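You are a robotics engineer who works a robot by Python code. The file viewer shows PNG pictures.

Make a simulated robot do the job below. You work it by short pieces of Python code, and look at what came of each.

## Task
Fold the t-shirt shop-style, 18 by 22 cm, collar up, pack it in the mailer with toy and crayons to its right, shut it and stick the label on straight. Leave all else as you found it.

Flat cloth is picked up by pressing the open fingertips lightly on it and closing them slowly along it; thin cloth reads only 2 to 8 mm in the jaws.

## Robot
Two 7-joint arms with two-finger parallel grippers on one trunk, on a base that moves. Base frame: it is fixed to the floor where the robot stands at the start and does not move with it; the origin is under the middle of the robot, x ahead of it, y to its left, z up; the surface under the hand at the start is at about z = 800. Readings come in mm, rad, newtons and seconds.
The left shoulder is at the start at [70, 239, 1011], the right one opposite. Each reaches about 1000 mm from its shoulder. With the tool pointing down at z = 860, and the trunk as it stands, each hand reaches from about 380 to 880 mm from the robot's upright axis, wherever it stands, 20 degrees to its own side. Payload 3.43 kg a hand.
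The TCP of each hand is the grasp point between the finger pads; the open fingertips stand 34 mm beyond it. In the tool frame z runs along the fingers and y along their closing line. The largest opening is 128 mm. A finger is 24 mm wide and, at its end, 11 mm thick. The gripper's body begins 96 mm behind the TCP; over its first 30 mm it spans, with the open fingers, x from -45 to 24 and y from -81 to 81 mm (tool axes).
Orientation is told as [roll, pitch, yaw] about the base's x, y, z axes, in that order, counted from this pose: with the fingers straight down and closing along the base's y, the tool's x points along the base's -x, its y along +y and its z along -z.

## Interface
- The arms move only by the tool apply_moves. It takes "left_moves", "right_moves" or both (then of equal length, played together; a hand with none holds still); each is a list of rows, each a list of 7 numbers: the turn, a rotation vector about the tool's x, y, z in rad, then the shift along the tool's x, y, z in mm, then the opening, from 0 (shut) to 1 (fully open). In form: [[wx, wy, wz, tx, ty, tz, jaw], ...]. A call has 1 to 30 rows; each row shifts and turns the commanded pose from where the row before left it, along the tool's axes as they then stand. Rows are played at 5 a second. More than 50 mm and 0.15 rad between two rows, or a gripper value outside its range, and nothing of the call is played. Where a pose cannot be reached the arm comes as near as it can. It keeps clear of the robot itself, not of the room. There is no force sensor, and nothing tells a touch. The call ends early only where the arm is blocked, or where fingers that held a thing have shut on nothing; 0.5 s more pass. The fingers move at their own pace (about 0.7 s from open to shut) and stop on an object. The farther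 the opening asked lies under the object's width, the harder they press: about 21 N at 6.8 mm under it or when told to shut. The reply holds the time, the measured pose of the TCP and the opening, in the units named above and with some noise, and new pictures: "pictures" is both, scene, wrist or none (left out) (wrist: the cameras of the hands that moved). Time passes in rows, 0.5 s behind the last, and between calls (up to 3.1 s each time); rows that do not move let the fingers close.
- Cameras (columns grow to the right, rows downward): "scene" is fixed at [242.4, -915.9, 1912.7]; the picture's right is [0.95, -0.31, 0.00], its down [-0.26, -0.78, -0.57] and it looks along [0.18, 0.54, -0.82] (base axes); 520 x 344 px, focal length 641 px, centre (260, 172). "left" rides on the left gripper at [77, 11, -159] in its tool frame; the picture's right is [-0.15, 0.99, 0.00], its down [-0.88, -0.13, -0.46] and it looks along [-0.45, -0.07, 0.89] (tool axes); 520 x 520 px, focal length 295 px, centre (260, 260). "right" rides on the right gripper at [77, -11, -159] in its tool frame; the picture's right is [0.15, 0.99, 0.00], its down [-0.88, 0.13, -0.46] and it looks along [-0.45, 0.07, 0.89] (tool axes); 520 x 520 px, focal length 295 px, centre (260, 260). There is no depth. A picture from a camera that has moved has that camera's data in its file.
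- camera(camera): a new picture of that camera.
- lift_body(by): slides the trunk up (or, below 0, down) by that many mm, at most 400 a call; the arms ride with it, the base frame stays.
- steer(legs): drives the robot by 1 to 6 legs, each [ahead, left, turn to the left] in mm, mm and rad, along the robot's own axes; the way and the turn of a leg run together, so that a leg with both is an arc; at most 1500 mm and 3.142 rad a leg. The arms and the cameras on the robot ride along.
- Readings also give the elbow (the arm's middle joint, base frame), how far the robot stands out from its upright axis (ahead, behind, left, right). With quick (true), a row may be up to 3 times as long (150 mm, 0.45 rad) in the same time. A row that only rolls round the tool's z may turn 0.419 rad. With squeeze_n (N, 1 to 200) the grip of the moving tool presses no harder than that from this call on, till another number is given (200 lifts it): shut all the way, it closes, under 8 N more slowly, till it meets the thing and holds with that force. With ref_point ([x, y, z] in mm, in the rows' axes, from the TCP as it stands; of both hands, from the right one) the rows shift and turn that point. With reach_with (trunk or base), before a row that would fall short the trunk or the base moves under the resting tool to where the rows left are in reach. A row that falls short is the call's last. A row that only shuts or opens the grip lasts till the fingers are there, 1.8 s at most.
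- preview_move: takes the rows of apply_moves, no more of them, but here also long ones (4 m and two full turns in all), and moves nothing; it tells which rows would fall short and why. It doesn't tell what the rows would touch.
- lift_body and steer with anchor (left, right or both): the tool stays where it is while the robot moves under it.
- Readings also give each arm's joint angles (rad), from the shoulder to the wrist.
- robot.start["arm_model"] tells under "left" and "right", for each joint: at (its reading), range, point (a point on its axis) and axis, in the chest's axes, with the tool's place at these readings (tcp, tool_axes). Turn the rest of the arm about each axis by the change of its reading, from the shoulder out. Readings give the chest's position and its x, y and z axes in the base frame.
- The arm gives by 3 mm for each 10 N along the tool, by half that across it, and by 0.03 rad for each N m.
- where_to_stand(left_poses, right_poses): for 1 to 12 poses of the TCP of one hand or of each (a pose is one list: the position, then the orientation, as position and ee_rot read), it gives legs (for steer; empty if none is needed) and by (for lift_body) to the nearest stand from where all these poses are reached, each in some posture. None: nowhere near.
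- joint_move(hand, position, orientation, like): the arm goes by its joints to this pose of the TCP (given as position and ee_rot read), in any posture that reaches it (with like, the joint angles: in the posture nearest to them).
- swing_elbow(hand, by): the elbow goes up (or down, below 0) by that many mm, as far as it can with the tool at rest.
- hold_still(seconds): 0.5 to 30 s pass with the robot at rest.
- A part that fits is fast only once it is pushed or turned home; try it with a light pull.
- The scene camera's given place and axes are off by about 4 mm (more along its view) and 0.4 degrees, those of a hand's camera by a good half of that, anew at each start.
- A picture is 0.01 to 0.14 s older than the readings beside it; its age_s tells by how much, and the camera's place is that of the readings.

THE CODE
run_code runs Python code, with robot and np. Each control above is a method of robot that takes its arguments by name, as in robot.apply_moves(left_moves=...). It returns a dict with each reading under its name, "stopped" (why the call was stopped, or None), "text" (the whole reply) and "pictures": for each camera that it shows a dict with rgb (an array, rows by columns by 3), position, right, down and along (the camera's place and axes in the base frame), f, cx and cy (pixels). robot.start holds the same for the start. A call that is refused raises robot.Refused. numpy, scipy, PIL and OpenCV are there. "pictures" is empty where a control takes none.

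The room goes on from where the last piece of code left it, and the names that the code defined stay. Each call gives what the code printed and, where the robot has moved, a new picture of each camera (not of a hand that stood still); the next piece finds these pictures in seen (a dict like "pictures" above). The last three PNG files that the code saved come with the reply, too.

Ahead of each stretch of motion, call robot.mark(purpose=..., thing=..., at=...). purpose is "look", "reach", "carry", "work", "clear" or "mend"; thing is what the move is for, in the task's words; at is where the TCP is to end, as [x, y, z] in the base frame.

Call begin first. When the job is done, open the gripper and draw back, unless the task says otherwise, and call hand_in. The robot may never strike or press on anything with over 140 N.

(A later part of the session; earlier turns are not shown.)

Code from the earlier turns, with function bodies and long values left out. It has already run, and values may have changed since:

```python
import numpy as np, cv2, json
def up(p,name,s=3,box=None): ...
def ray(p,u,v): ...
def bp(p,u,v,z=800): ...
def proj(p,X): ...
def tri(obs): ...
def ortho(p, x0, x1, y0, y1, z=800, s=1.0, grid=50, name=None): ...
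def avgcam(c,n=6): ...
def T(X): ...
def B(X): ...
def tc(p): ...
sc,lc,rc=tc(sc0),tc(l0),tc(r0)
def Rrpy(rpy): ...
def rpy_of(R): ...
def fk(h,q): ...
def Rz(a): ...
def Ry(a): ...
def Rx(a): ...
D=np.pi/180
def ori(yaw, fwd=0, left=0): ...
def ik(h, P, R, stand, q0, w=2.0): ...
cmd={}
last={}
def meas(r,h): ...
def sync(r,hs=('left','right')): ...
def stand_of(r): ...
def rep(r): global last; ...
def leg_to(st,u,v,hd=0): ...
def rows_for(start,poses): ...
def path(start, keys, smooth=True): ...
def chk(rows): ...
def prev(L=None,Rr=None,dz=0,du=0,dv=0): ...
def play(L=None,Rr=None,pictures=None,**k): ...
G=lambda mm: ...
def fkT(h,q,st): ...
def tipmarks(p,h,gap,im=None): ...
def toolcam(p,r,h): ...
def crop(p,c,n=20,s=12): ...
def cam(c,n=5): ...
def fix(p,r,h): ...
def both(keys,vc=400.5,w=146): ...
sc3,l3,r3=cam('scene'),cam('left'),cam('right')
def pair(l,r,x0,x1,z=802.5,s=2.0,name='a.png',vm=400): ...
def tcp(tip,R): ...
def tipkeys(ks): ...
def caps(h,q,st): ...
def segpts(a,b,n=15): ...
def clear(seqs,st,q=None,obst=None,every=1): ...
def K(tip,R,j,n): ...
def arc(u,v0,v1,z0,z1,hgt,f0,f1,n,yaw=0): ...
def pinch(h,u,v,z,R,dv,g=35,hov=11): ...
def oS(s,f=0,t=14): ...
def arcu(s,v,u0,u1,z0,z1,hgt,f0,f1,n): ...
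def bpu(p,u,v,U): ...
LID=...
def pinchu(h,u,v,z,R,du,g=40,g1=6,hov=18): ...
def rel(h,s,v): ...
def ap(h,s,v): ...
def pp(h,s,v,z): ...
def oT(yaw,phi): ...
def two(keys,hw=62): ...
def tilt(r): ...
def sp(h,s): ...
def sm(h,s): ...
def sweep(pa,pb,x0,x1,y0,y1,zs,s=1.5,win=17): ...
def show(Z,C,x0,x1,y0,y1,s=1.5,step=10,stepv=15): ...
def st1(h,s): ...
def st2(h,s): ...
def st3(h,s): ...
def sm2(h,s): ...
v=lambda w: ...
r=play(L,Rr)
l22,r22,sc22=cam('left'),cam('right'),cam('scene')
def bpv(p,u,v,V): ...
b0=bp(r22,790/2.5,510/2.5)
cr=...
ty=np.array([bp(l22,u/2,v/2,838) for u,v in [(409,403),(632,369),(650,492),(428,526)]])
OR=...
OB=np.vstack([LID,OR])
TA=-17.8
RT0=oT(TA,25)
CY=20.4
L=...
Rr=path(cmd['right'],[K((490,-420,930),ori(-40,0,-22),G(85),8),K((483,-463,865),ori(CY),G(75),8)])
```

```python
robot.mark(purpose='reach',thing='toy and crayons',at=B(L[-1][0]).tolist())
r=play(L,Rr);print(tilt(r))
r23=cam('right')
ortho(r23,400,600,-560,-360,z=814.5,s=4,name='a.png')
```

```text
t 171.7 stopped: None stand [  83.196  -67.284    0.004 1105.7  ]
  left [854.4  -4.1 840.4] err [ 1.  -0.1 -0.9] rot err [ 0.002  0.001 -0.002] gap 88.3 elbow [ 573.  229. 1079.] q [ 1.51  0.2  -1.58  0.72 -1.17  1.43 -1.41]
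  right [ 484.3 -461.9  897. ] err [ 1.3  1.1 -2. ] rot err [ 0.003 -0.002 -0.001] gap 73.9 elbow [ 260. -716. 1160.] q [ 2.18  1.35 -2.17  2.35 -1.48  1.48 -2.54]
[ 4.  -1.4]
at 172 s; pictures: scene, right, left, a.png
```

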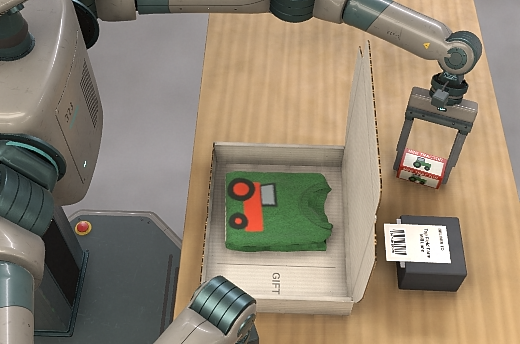

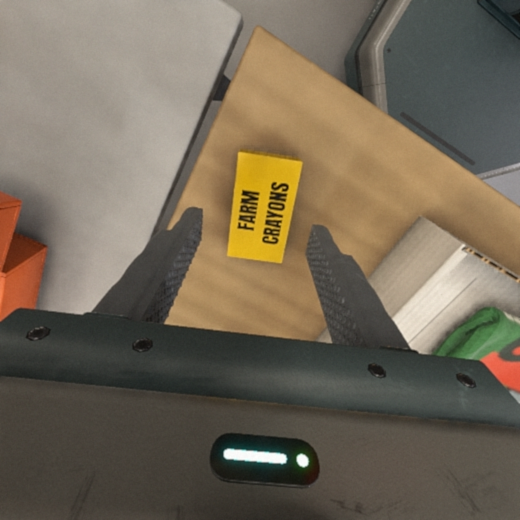

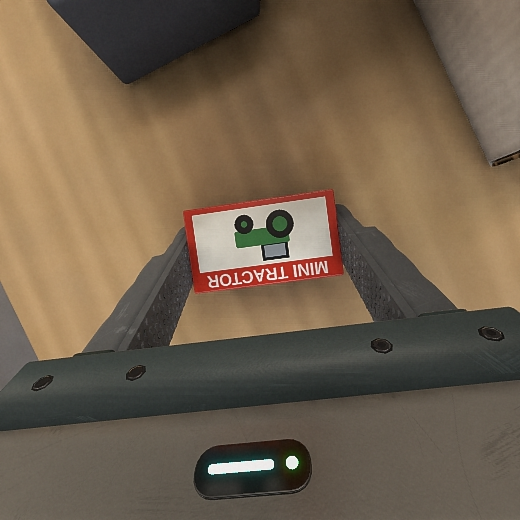

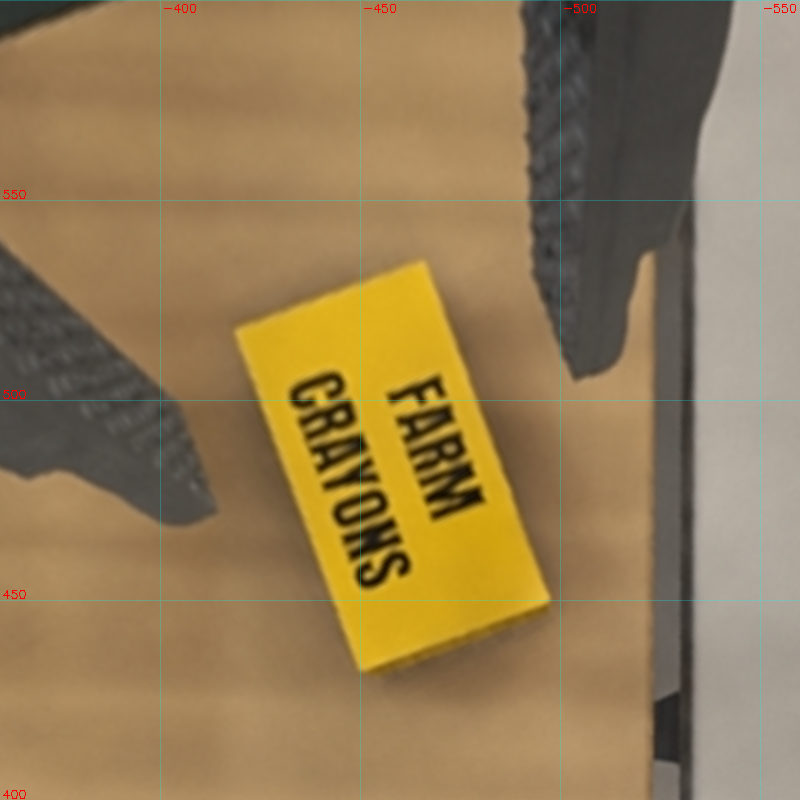

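```python
RT1=oT(0,25)
L=path(cmd['left'],[K((850,-8,865),RT0,None,3),K((835,100,915),oT(-14,25),None,4),K((700,165,935),oT(-6,25),None,4),K((565,90,935),RT1,None,4),K((570,-160,930),RT1,None,7),K((592,-278,880),RT1,None,5)])
Rr=path(cmd['right'],[K((482,-459.5,830),ori(CY),G(72),3),K((482,-459.5,805.5),ori(CY),None,4),(None,None,G(55),2),(None,None,G(40),3),(None,None,None,2),K((482,-462,860),ori(CY),None,4),K((478,-470,905),ori(10),None,5),(None,None,None,4)])
prev(L,Rr);q=clear({'left':L,'right':Rr},stand_of(last),obst=OB,every=2)
```

```text
{'left_moves': (27, (np.float64(48.4), np.float64(0.035))), 'right_moves': (27, (np.float64(18.1), np.float64(0.036)))} every row is in reach
0 arms 363.0 ('upper', 'upper') obst 62.0 ('left', 'fore') ik [0. 0.] elb [ 575.  228. 1088.] [ 263. -716. 1158.]
2 arms 363.0 ('upper', 'upper') obst 62.0 ('right', 'fore') ik [0. 0.] elb [ 574.  235. 1107.] [ 268. -715. 1154.]
4 arms 363.0 ('upper', 'upper') obst 61.0 ('right', 'fore') ik [0. 0.] elb [ 566.  278. 1123.] [ 271. -715. 1150.]
6 arms 363.0 ('upper', 'upper') obst 61.0 ('right', 'fore') ik [0. 0.] elb [ 548.  332. 1134.] [ 272. -715. 1149.]
8 arms 363.0 ('upper', 'upper') obst 61.0 ('right', 'fore') ik [0.1 0. ] elb [ 504.  414. 1140.] [ 272. -715. 1149.]
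10 arms 363.0 ('upper', 'upper') obst 61.0 ('right', 'fore') ik [0. 0.] elb [ 445.  483. 1142.] [ 272. -715. 1149.]
12 arms 363.0 ('upper', 'upper') obst 61.0 ('right', 'fore') ik [0. 0.] elb [ 409.  514. 1144.] [ 272. -715. 1149.]
14 arms 363.0 ('upper', 'upper') obst 61.0 ('right', 'fore') ik [0. 0.] elb [ 417.  507. 1152.] [ 271. -715. 1150.]
16 arms 363.0 ('upper', 'upper') obst 43.0 ('left', 'body') ik [0. 0.] elb [ 462.  463. 1162.] [ 264. -716. 1157.]
18 arms 331.0 ('fing', 'body') obst 30.0 ('left', 'body') ik [0. 0.] elb [ 511.  396. 1172.] [ 259. -717. 1162.]
20 arms 262.0 ('cam', 'body') obst 29.0 ('left', 'body') ik [0. 0.] elb [ 545.  323. 1179.] [ 252. -718. 1165.]
22 arms 206.0 ('cam', 'body') obst 26.0 ('left', 'body') ik [0. 0.] elb [ 563.  265. 1179.] [ 249. -719. 1166.]
24 arms 161.0 ('cam', 'body') obst 17.0 ('left', 'body') ik [0. 0.] elb [ 572.  215. 1168.] [ 249. -719. 1166.]
26 arms 128.0 ('cam', 'body') obst 5.0 ('left', 'body') ik [0. 0.] elb [ 576.  173. 1149.] [ 249. -719. 1166.]
at 172 s; pictures: scene
```

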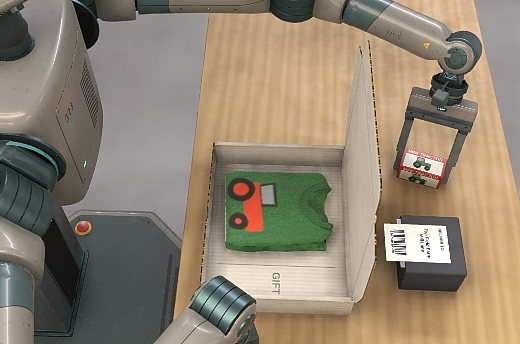

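```python
robot.mark(purpose='carry',thing='toy to the mailer; crayons picked up',at=B(L[-1][0]).tolist())
r=play(L,Rr);print(tilt(r))
```

```text
t 178.5 stopped: None stand [  82.742  -68.087    0.004 1106.5  ]
  left [ 593.7 -263.3  909.9] err [ 1.7  0.3 -0.9] rot err [ 0.     0.005 -0.005] gap 88.3 elbow [ 574.  175. 1160.] q [ 1.7   0.07 -1.68  1.71 -1.47  1.02  0.05]
  right [ 479.4 -468.6  938. ] err [ 1.4  1.4 -1. ] rot err [0.007 0.001 0.002] gap 49.3 elbow [ 251. -719. 1158.] q [ 2.17  1.38 -2.    2.33 -1.38  1.6  -2.38]
[ 3.7 -2.2]
at 179 s; pictures: scene, right, left
```

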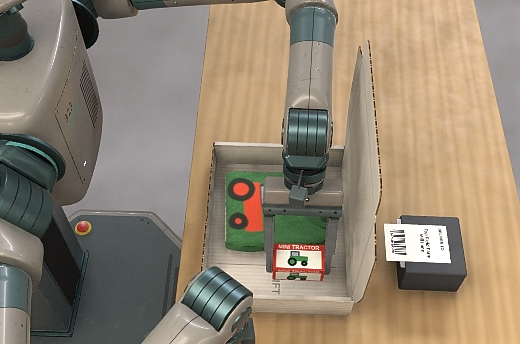

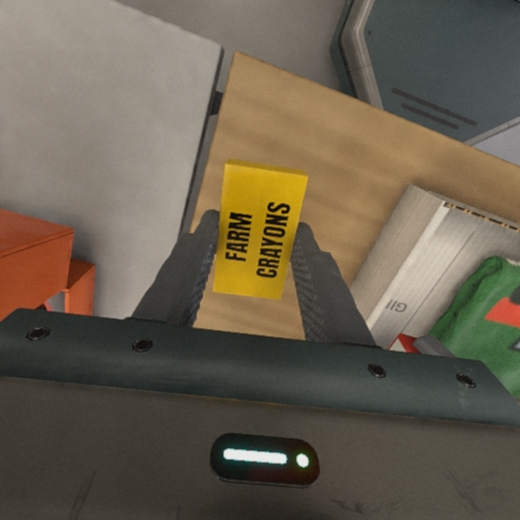

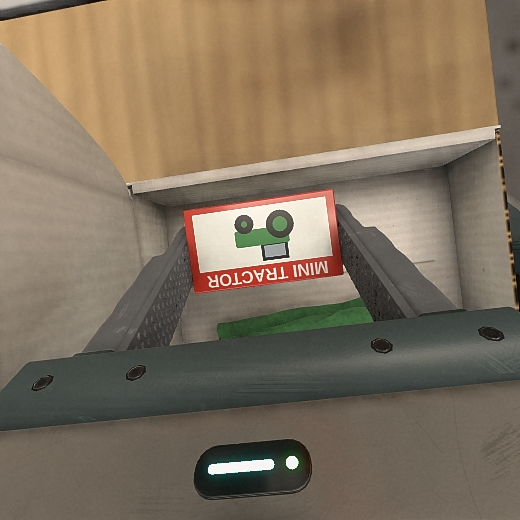

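```python
L=path(cmd['left'],[K((592,-278,828),RT1,None,4),K((592,-278,813.6),RT1,None,3),(None,None,G(104),2),(None,None,None,1),K((590,-268,870),RT1,None,3),K((575,-220,930),oT(0,20),G(70),3)])
prev(L,None)
robot.mark(purpose='carry',thing='toy',at=B(L[6][0]).tolist())
r=play(L[:7],None)
robot.mark(purpose='clear',thing='toy',at=B(L[-1][0]).tolist())
r=play(L[7:],None);print(tilt(r))
```

```text
{'left_moves': (16, (np.float64(29.6), np.float64(0.029)))} every row is in reach
t 180.3 stopped: None stand [  82.742  -68.087    0.004 1106.5  ]
  left [ 592.7 -263.2  843.7] err [ 0.7  0.4 -0.7] rot err [ 0.     0.005 -0.005] gap 88.3 elbow [ 577.  172. 1118.] q [ 1.61  0.06 -1.74  1.7  -1.58  0.96  0.06]
  right [ 479.4 -468.5  938. ] err [ 1.4  1.5 -1. ] rot err [0.007 0.001 0.002] gap 49.3 elbow [ 251. -719. 1158.] q [ 2.17  1.38 -2.    2.33 -1.38  1.6  -2.38]
t 183.0 stopped: None stand [  82.58   -67.933    0.004 1105.7  ]
  left [ 576.1 -208.4  961.8] err [ 1.1 -0.  -0.1] rot err [ 0.     0.005 -0.002] gap 69.4 elbow [ 564.  212. 1207.] q [ 1.82  0.16 -1.64  1.82 -1.37  1.13  0.07]
  right [ 479.5 -468.7  938. ] err [ 1.5  1.3 -1. ] rot err [0.007 0.001 0.002] gap 49.3 elbow [ 251. -719. 1157.] q [ 2.17  1.38 -2.    2.33 -1.38  1.61 -2.38]
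[ 3.5 -2. ]
at 183 s; pictures: scene, left
```

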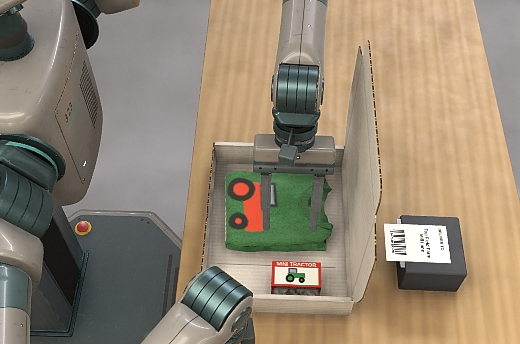

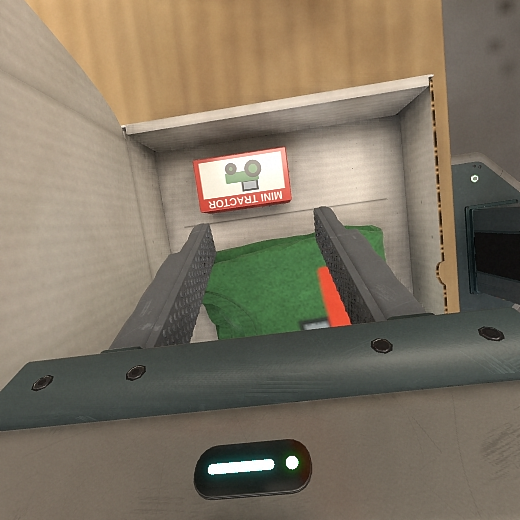

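```python
stx=np.array([22,-100,0,1206.])
sh=np.array([22-82.6,-100+68,100])
L=[(cmd['left'][0]+sh,cmd['left'][1],0)]+tipkeys([((560,0,1100),ori(90),0),((600,30,1180),ori(90),0),((690,30,1150),ori(90),0),((690,30,1150),ori(90),0),((690,30,1082),ori(90),0),((660,0,1082),ori(180),0),((664,-15,1082),ori(210),0)])
Rr=[(cmd['right'][0]+sh,cmd['right'][1],0)]+tipkeys([((486,-271,920),ori(0),0),((486,-271,808),ori(0),0),((560,-330,1100),ori(-60),0),((690,-350,1150),ori(-90),0),((690,-350,1082),ori(-90),0),((660,-320,1082),ori(-180),0),((664,-305,1082),ori(-210),0)])
q=clear({'left':L,'right':Rr},stx,obst=OR)
```

```text
0 arms 164.0 ('cam', 'body') obst 70.0 ('right', 'body') ik [0. 0.] elb [ 505.  178. 1306.] [ 190. -752. 1259.]
1 arms 155.0 ('cam', 'fore') obst 127.0 ('right', 'upper') ik [0.1 0.1] elb [ 448.  319. 1362.] [ 427. -591. 1281.]
2 arms 272.0 ('fing', 'fore') obst 60.0 ('right', 'upper') ik [0.1 0. ] elb [ 435.  319. 1389.] [ 444. -580. 1209.]
3 arms 218.0 ('cam', 'body') obst 223.0 ('right', 'upper') ik [0.1 0.1] elb [ 465.  276. 1364.] [ 376. -614. 1368.]
4 arms 178.0 ('cam', 'cam') obst 235.0 ('right', 'upper') ik [0.  0.1] elb [ 465.  276. 1364.] [ 418. -548. 1385.]
5 arms 178.0 ('cam', 'cam') obst 203.0 ('right', 'upper') ik [0. 0.] elb [ 473.  288. 1331.] [ 425. -560. 1355.]
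6 arms 134.0 ('body', 'body') obst 264.0 ('right', 'upper') ik [0.2 0.2] elb [ 459.  270. 1383.] [ 408. -538. 1413.]
7 arms 120.0 ('body', 'body') obst 277.0 ('right', 'body') ik [0.1 0.1] elb [ 458.  249. 1398.] [ 410. -514. 1431.]
at 183 s; pictures: none, as the robot has not moved
```

```python
robot.mark(purpose='carry',thing='crayons to the mailer',at=B(tcp((486,-271,808),ori(0))).tolist())
r=robot.lift_body(by=100);sync(r)
r=robot.steer(legs=[leg_to(stand_of(r),22,-100)]);sync(r);rep(r)
L=path(cmd['left'],[K((560,-60,1090),ori(90,0,-8),G(50),7),K((590,28,1160),ori(90),G(50),6)])
Rr=path(cmd['right'],[K((470,-330,940),ori(3),None,7),K((485,-272,865),ori(0),None,6)])
prev(L,Rr);q=clear({'left':L,'right':Rr},stand_of(last),obst=OB,every=3)
```

```text
t 186.8 stopped: None stand [  21.404  -99.882    0.001 1207.5  ]
  left [ 514.3 -242.  1061.8] err [0. 0. 0.] rot err [0. 0. 0.] gap 69.4 elbow [ 503.  178. 1308.] q [ 1.81  0.16 -1.64  1.82 -1.37  1.13  0.07]
  right [ 416.3 -501.8 1037.6] err [0. 0. 0.] rot err [0. 0. 0.] gap 49.3 elbow [ 186. -752. 1259.] q [ 2.18  1.38 -2.02  2.34 -1.39  1.6  -2.38]
{'left_moves': (13, (np.float64(34.4), np.float64(0.03))), 'right_moves': (13, (np.float64(34.2), np.float64(0.017)))} every row is in reach
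0 arms 164.0 ('cam', 'body') obst 75.0 ('left', 'body') ik [0. 0.] elb [ 500.  202. 1312.] [ 222. -740. 1276.]
3 arms 168.0 ('cam', 'fore') obst 59.0 ('left', 'body') ik [0. 0.] elb [ 481.  264. 1330.] [ 315. -690. 1304.]
6 arms 174.0 ('cam', 'fore') obst 59.0 ('left', 'body') ik [0. 0.] elb [ 462.  301. 1347.] [ 377. -641. 1303.]
9 arms 203.0 ('fing', 'body') obst 75.0 ('left', 'body') ik [0. 0.] elb [ 446.  321. 1363.] [ 415. -605. 1288.]
12 arms 249.0 ('fing', 'body') obst 82.0 ('left', 'fing') ik [0. 0.] elb [ 435.  325. 1382.] [ 438. -581. 1263.]
at 187 s; pictures: scene, right, left
```

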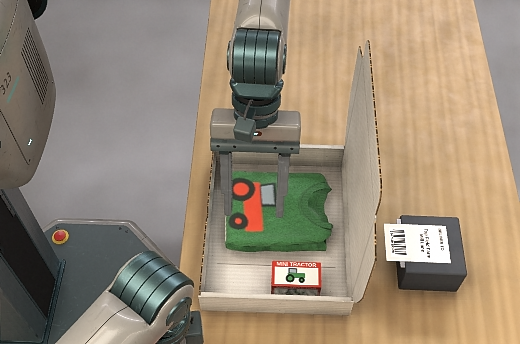

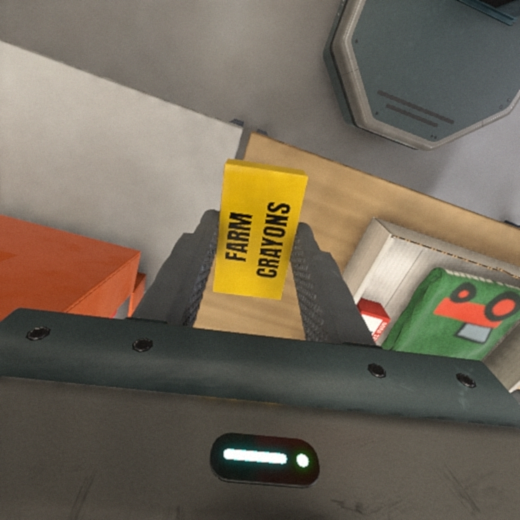

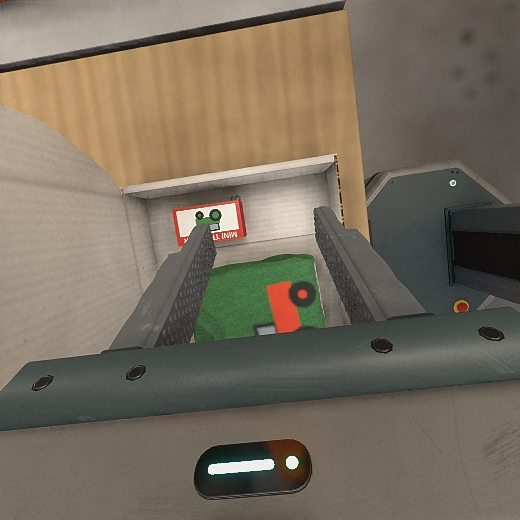

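```python
r=play(L,Rr);print(tilt(r))
r24=cam('right');l24=cam('left')
ortho(r24,400,700,-350,-150,z=803.5,s=3,name='a.png');up(l24,'b.png',2)
```

```text
t 190.9 stopped: None stand [  22.304  -97.961    0.001 1207.5  ]
  left [ 589.8   27.8 1192.8] err [-0.2 -0.2 -1.2] rot err [-0.002 -0.     0.001] gap 49.6 elbow [ 433.  327. 1381.] q [ 2.04  0.52 -1.64  1.71 -1.15  1.68 -0.38]
  right [ 484.3 -272.9  898.5] err [-0.7 -0.9 -0.5] rot err [ 0.     0.002 -0.001] gap 49.3 elbow [ 435. -582. 1264.] q [ 1.77  0.68 -2.05  2.23 -1.67  1.19 -1.61]
[ 4.3 -0.4]
at 191 s; pictures: scene, right, left, a.png, b.png
```

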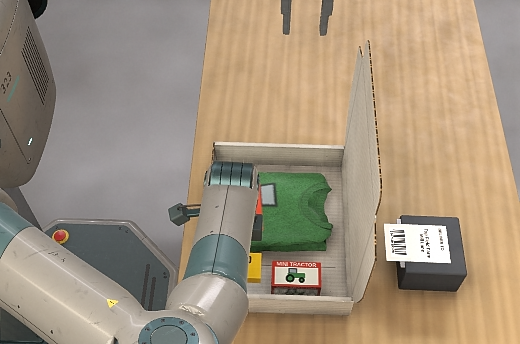

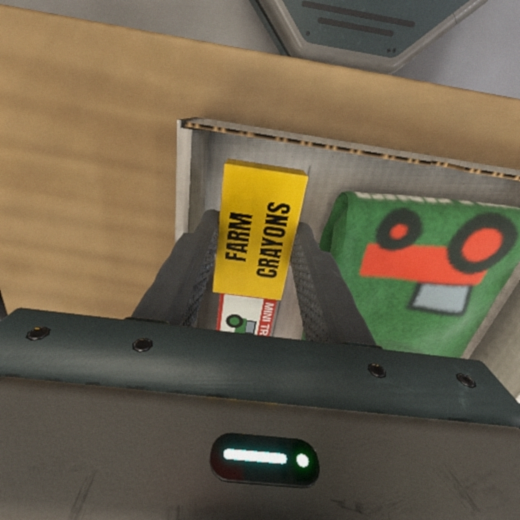

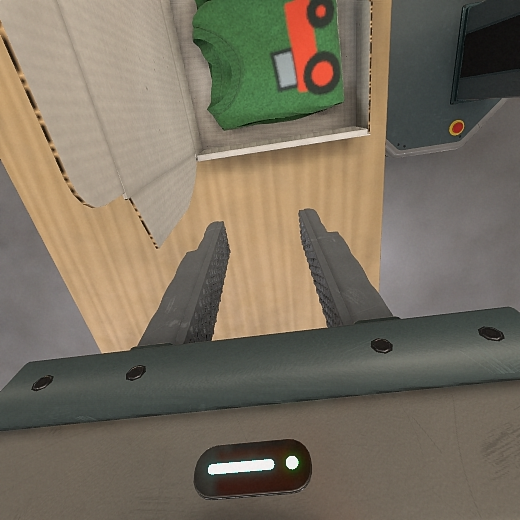

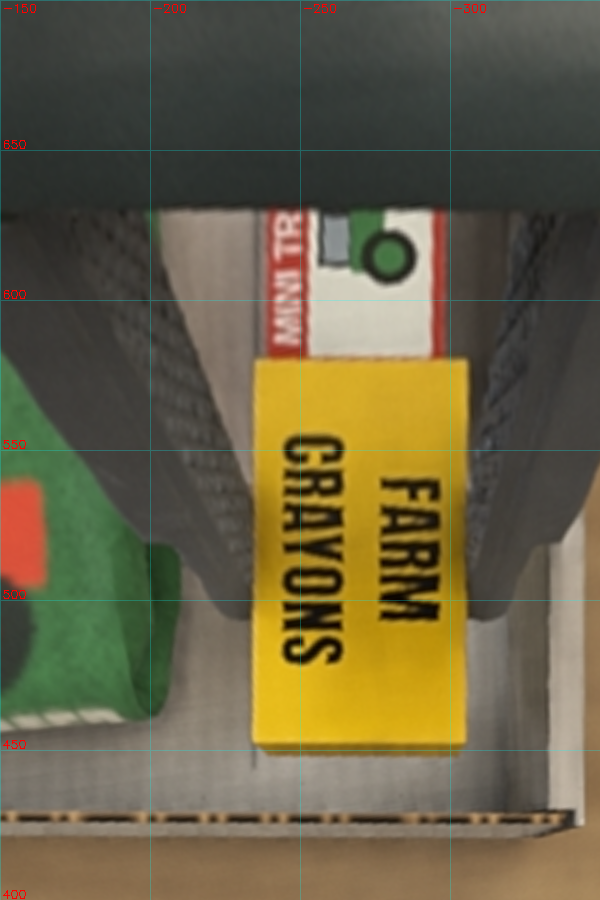

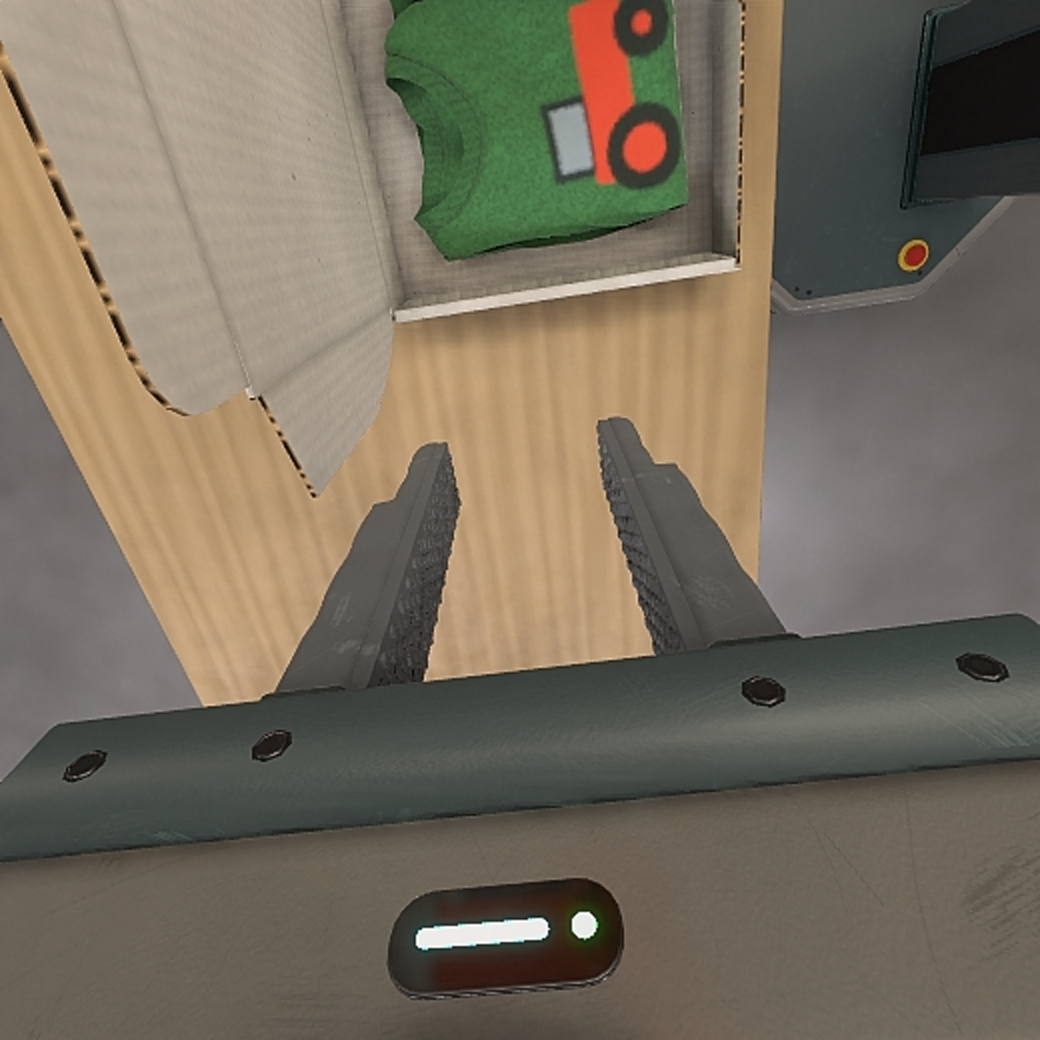

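```python
Rr=path(cmd['right'],[K((487,-271,820),ori(0),None,3),K((487,-271,807.3),ori(0),None,3),(None,None,G(62),2),(None,None,None,1),K((490,-272,880),ori(0),None,3),K((540,-320,1040),ori(-45),G(50),6),K((595,-348,1160),ori(-90),G(50),6)])
prev(None,Rr);q=clear({'right':Rr},stand_of(last),obst=OB,every=3)
robot.mark(purpose='carry',thing='crayons',at=B(Rr[5][0]).tolist())
r=play(None,Rr[:6]);print(tilt(r))
if not r['stopped']:
    robot.mark(purpose='reach',thing="the lid's side wings",at=B(Rr[-1][0]).tolist())
    r=play(None,Rr[6:]);print(tilt(r))
l25,r25,sc25=cam('left'),cam('right'),cam('scene')
up(np.hstack([l25['rgb'][0:280,0:260],r25['rgb'][0:280,260:520]]),'a.png',3.5);up(sc25,'b.png',3)
```

```text
{'right_moves': (24, (np.float64(31.3), np.float64(0.131)))} every row is in reach
0 arms 252.0 ('fing', 'fore') obst 85.0 ('left', 'fing') ik [0.] elb [ 435.  329. 1381.] [ 441. -578. 1251.]
3 arms 259.0 ('fing', 'fore') obst 79.0 ('right', 'upper') ik [0.] elb [ 435.  329. 1381.] [ 447. -573. 1230.]
6 arms 261.0 ('fing', 'fore') obst 75.0 ('right', 'upper') ik [0.] elb [ 435.  329. 1381.] [ 447. -572. 1225.]
9 arms 257.0 ('fing', 'fore') obst 83.0 ('right', 'upper') ik [0.] elb [ 435.  329. 1381.] [ 446. -574. 1234.]
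12 arms 228.0 ('cam', 'fore') obst 85.0 ('left', 'fing') ik [0.] elb [ 435.  329. 1381.] [ 428. -587. 1288.]
15 arms 205.0 ('cam', 'fore') obst 85.0 ('left', 'fing') ik [0.] elb [ 435.  329. 1381.] [ 397. -609. 1332.]
18 arms 207.0 ('cam', 'fore') obst 66.0 ('right', 'body') ik [0.] elb [ 435.  329. 1381.] [ 375. -614. 1367.]
21 arms 180.0 ('cam', 'cam') obst 77.0 ('right', 'body') ik [0.] elb [ 435.  329. 1381.] [ 365. -605. 1398.]
23 arms 177.0 ('cam', 'cam') obst 76.0 ('right', 'fing') ik [0.] elb [ 435.  329. 1381.] [ 363. -594. 1416.]
t 192.6 stopped: None stand [  22.398  -97.927    0.001 1207.1  ]
  left [ 589.8   27.9 1192.8] err [-0.2 -0.1 -1.2] rot err [-0.002 -0.     0.001] gap 49.6 elbow [ 433.  327. 1381.] q [ 2.04  0.52 -1.64  1.71 -1.15  1.68 -0.38]
  right [ 486.8 -272.5  841.2] err [-0.2 -1.5 -0.1] rot err [ 0.     0.002 -0.001] gap 49.3 elbow [ 445. -575. 1227.] q [ 1.67  0.65 -2.11  2.18 -1.79  1.14 -1.59]
[ 4.2 -0.3]
t 196.8 stopped: None stand [  22.15   -98.123    0.001 1208.3  ]
  left [ 589.7   27.6 1192.8] err [-0.3 -0.4 -1.2] rot err [-0.002 -0.     0.001] gap 49.6 elbow [ 432.  328. 1385.] q [ 2.05  0.52 -1.66  1.71 -1.14  1.66 -0.38]
  right [ 594.2 -348.7 1193.2] err [-0.8 -0.7 -0.8] rot err [ 0.002 -0.002  0.002] gap 49.3 elbow [ 357. -596. 1419.] q [ 2.27  0.72 -2.    1.74 -1.06  1.56 -0.67]
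[ 4.1 -0.4]
at 197 s; pictures: scene, right, a.png, b.png
```

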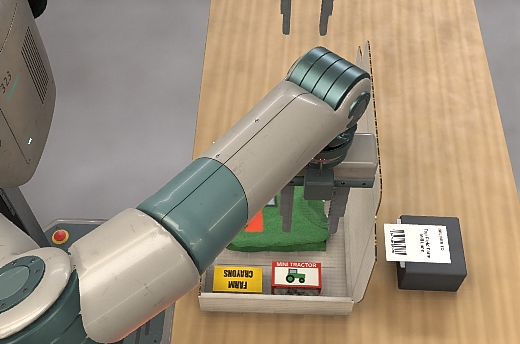

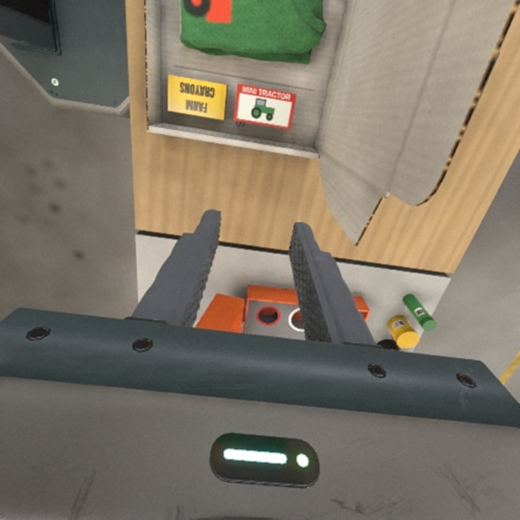

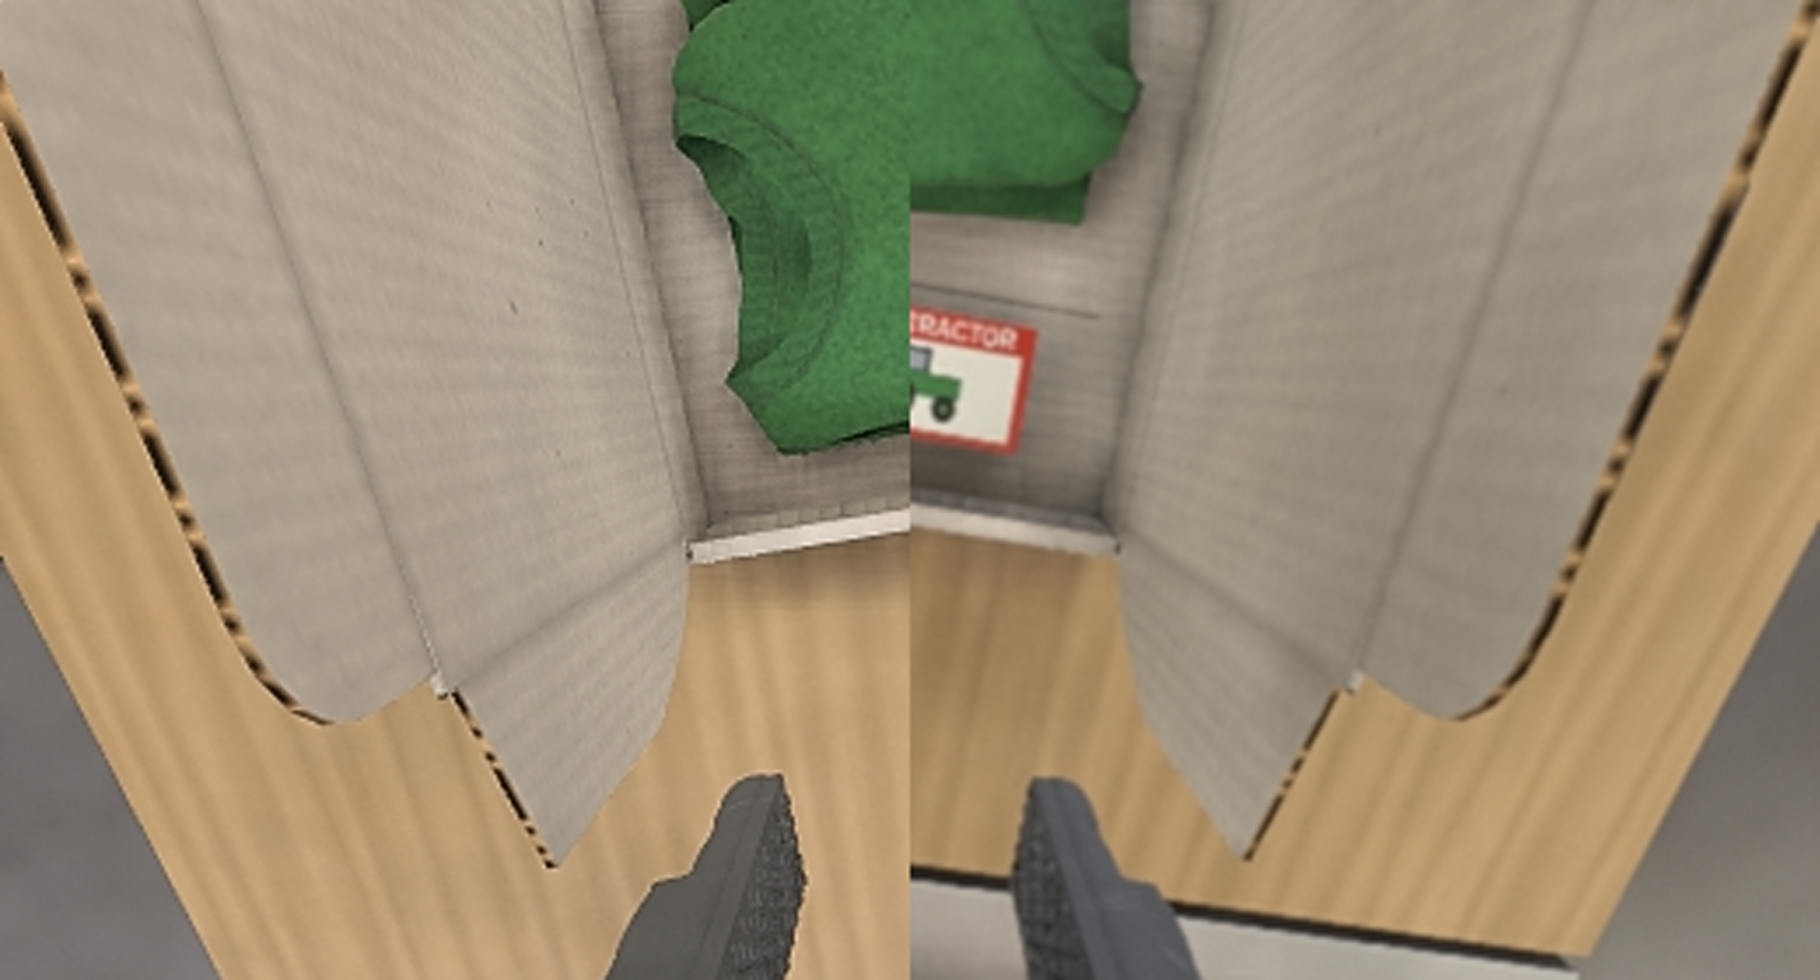

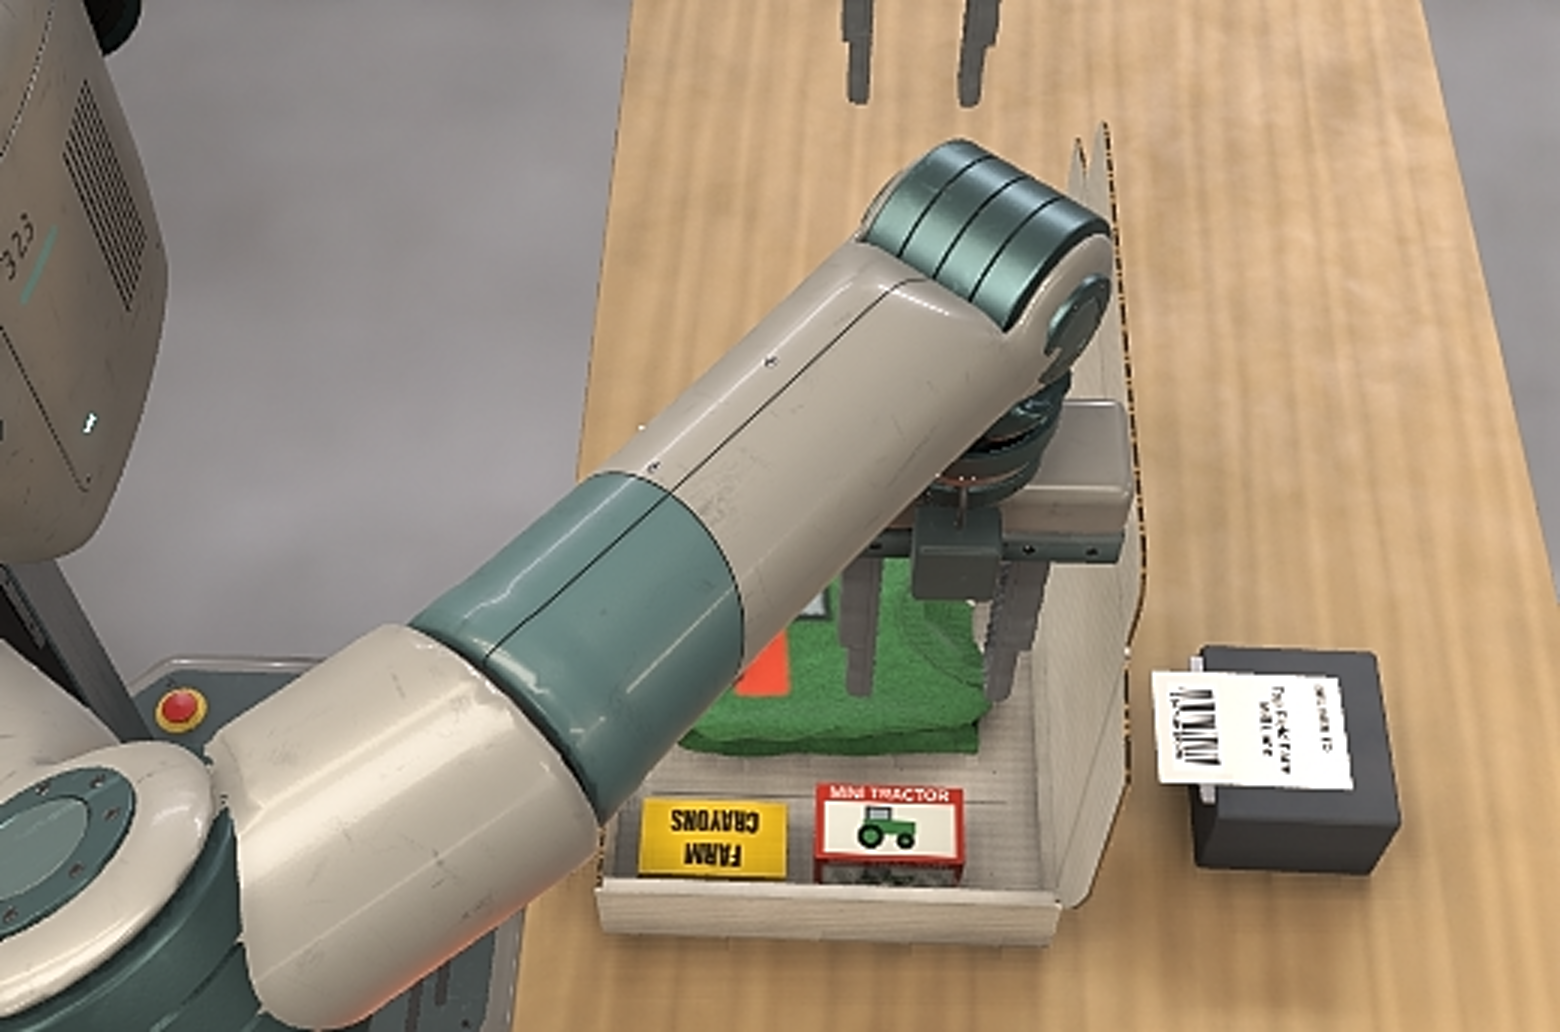

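```python
Lp=lambda a,b:(l25,a/3.5,b/3.5);Rp=lambda a,b:(r25,260+(a-910)/3.5,b/3.5)
print('L wing corner',tri([Lp(553,866),(sc25,1080/3,140/3),(r3,367.6,320.5)]))
print('R wing corner',tri([Rp(1248,860),(sc25,1128/3,780/3)]))
print('R crease top',tri([Rp(1355,682),(sc25,1127/3,652/3)]))
for U in (690,692):
    print(U,'L: corner,wing root,flap root,flap top,crease low,wing low',[bpu(*Lp(a,b),U).round() for a,b in [(553,866),(455,693),(436,675),(100,330),(0,95),(670,552),(665,720),(300,280)]])
    print(U,'R',[bpu(*Rp(a,b),U).round() for a,b in [(1248,860),(1338,690),(1360,670),(1668,350),(1800,30),(1135,550),(1150,710),(1500,300)]])
print('hinge ends',bp(*Lp(690,545),864),bp(*Rp(1115,543),864))
```

```text
L wing corner (array([ 692.047,   50.627, 1102.126]), [array([-0.4, -0.2]), array([-0.1, -0.2]), array([-0.2, -0.1])])
R wing corner (array([ 689.592, -370.219, 1106.548]), [array([-0.3,  0. ]), array([ 0.1, -0.1])])
R crease top (array([ 689.267, -316.253, 1131.783]), [array([-0.4,  0. ]), array([ 0.1, -0.1])])
690 L: corner,wing root,flap root,flap top,crease low,wing low [array([ 690.,   49., 1106.]), array([ 690.,   -3., 1126.]), array([ 690.,   -8., 1131.]), array([ 690.,  -71., 1190.]), array([ 690.,  -98., 1189.]), array([690.,  -1., 898.]), array([690.,  51., 969.]), array([ 690.,  -82., 1129.])]
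690 R [array([ 690., -370., 1106.]), array([ 690., -320., 1124.]), array([ 690., -314., 1131.]), array([ 690., -254., 1188.]), array([ 690., -218., 1188.]), array([ 690., -322.,  895.]), array([ 690., -367.,  980.]), array([ 690., -245., 1135.])]
692 L: corner,wing root,flap root,flap top,crease low,wing low [array([ 692.,   51., 1101.]), array([ 692.,   -2., 1122.]), array([ 692.,   -7., 1127.]), array([ 692.,  -72., 1187.]), array([ 692.,  -98., 1186.]), array([692.,  -0., 889.]), array([692.,  52., 962.]), array([ 692.,  -83., 1125.])]
692 R [array([ 692., -372., 1101.]), array([ 692., -321., 1120.]), array([ 692., -314., 1127.]), array([ 692., -253., 1185.]), array([ 692., -217., 1185.]), array([ 692., -323.,  886.]), array([ 692., -369.,  972.]), array([ 692., -244., 1131.])]
hinge ends [688.399   0.697 864.   ] [ 687.425 -323.522  864.   ]
at 197 s; pictures: none, as the robot has not moved
```

```python
UL=691.3;CL,CR=-2.0,-320.0;RW=37
def wing(s,a,z=1082,rad=RW):
    c=CL if s>0 else CR
    return (UL+0.6-rad*np.sin(a*D),c+s*rad*np.cos(a*D)+0.5,z),ori(s*(90+a))
def wa(h,s):
    p,R=wing(s,0)
    return path(cmd[h],[K((p[0],p[1],1140),R,G(40),5),K(p,R,G(34),4),(None,None,G(7),3),(None,None,None,1)])
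L=wa('left',1);Rr=wa('right',-1)
def wt(s,a0,a1,n): return [(tcp(*wing(s,a)),wing(s,a)[1],G(7)) for a in np.linspace(a0,a1,n+1)[1:]]
prev(L+wt(1,0,125,16),Rr+wt(-1,0,125,16))
robot.mark(purpose='reach',thing="the lid's side wings",at=B(L[-1][0]).tolist())
r=play(L,Rr);print(tilt(r))
```

```text
{'left_moves': (29, (np.float64(31.0), np.float64(0.136))), 'right_moves': (29, (np.float64(29.5), np.float64(0.136)))} every row is in reach
t 200.3 stopped: None stand [  23.004  -98.133    0.001 1207.2  ]
  left [ 691.1   34.6 1114.9] err [-0.8 -0.9 -1.1] rot err [-0.    -0.002 -0.001] gap 7.0 elbow [ 468.  295. 1333.] q [ 1.9   0.44 -1.72  1.43 -1.28  1.6  -0.6 ]
  right [ 691.3 -357.4 1115.1] err [-0.6 -0.9 -0.9] rot err [-0.002  0.    -0.003] gap 6.1 elbow [ 416. -561. 1371.] q [ 2.07  0.62 -2.02  1.46 -1.16  1.48 -0.83]
[ 4.8 -0.5]
at 200 s; pictures: scene, right, left
```

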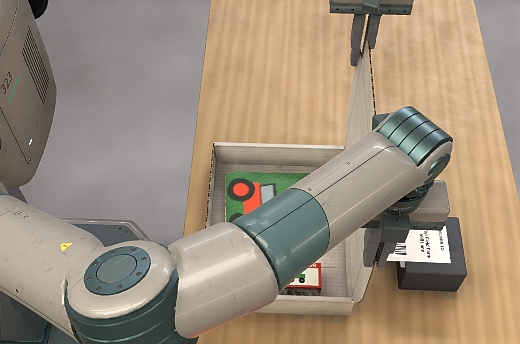

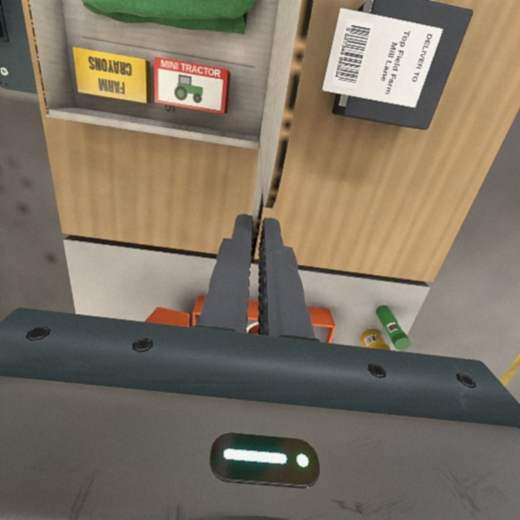

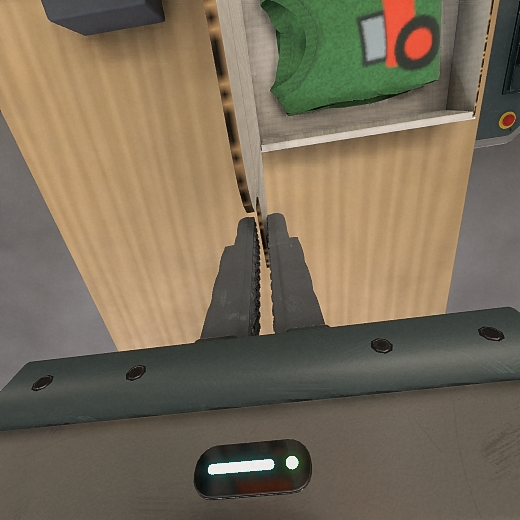

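```python
rlab=cam('right',8)
robot.mark(purpose='work',thing="the lid's side wings (fold in)",at=B(tcp(*wing(1,125))).tolist())
r=play(wt(1,0,62,9),wt(-1,0,62,9));print(tilt(r))
```

```text
t 202.9 stopped: None stand [  22.646  -97.731    0.001 1208.2  ]
  left [ 659.8   17.9 1114.9] err [ 0.5  2.  -1.1] rot err [0.007 0.002 0.006] gap 7.7 elbow [ 460.  293. 1361.] q [ 1.98  0.43 -1.82  1.54 -1.2   1.52  0.56]
  right [ 659.  -338.7 1115.1] err [-0.3 -1.8 -0.9] rot err [-0.007  0.002  0.001] gap 8.0 elbow [ 400. -554. 1409.] q [ 2.19  0.59 -2.17  1.6  -1.07  1.36  0.3 ]
[ 4.5 -0.1]
at 203 s; pictures: scene, right, left
```

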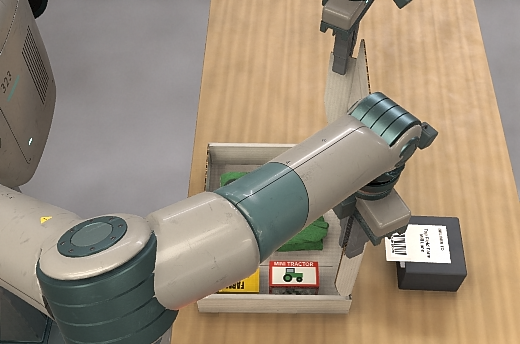

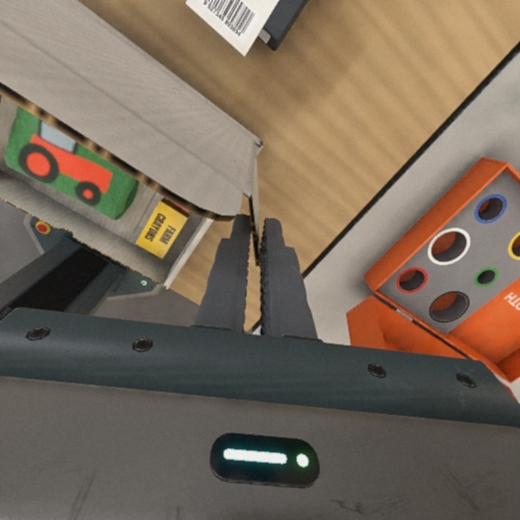

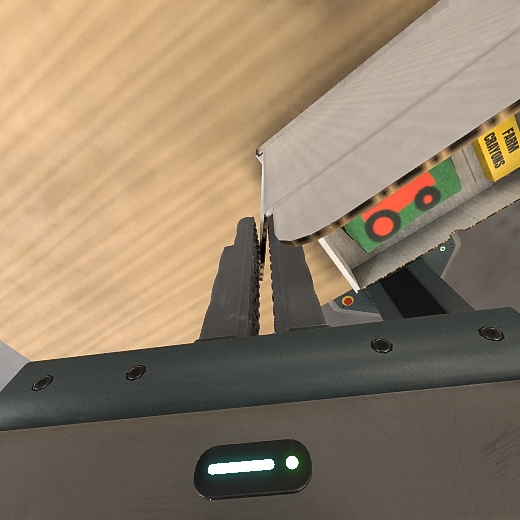

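```python
l26,r26,sc26=cam('left'),cam('right'),cam('scene')
up(np.hstack([sc25['rgb'][20:330,180:400],sc26['rgb'][20:330,180:400]]),'a.png',4)
up(np.hstack([l26['rgb'][120:320,200:400],r26['rgb'][120:320,120:320]]),'b.png',4.5)
print('near-left top',bp(sc26,208.5,143.5,864),'was',bp(sc,643/3,426/3,864))
```

```text
near-left top [411.179   6.932 864.   ] was [422.831  11.119 864.   ]
at 203 s; pictures: a.png, b.png
```

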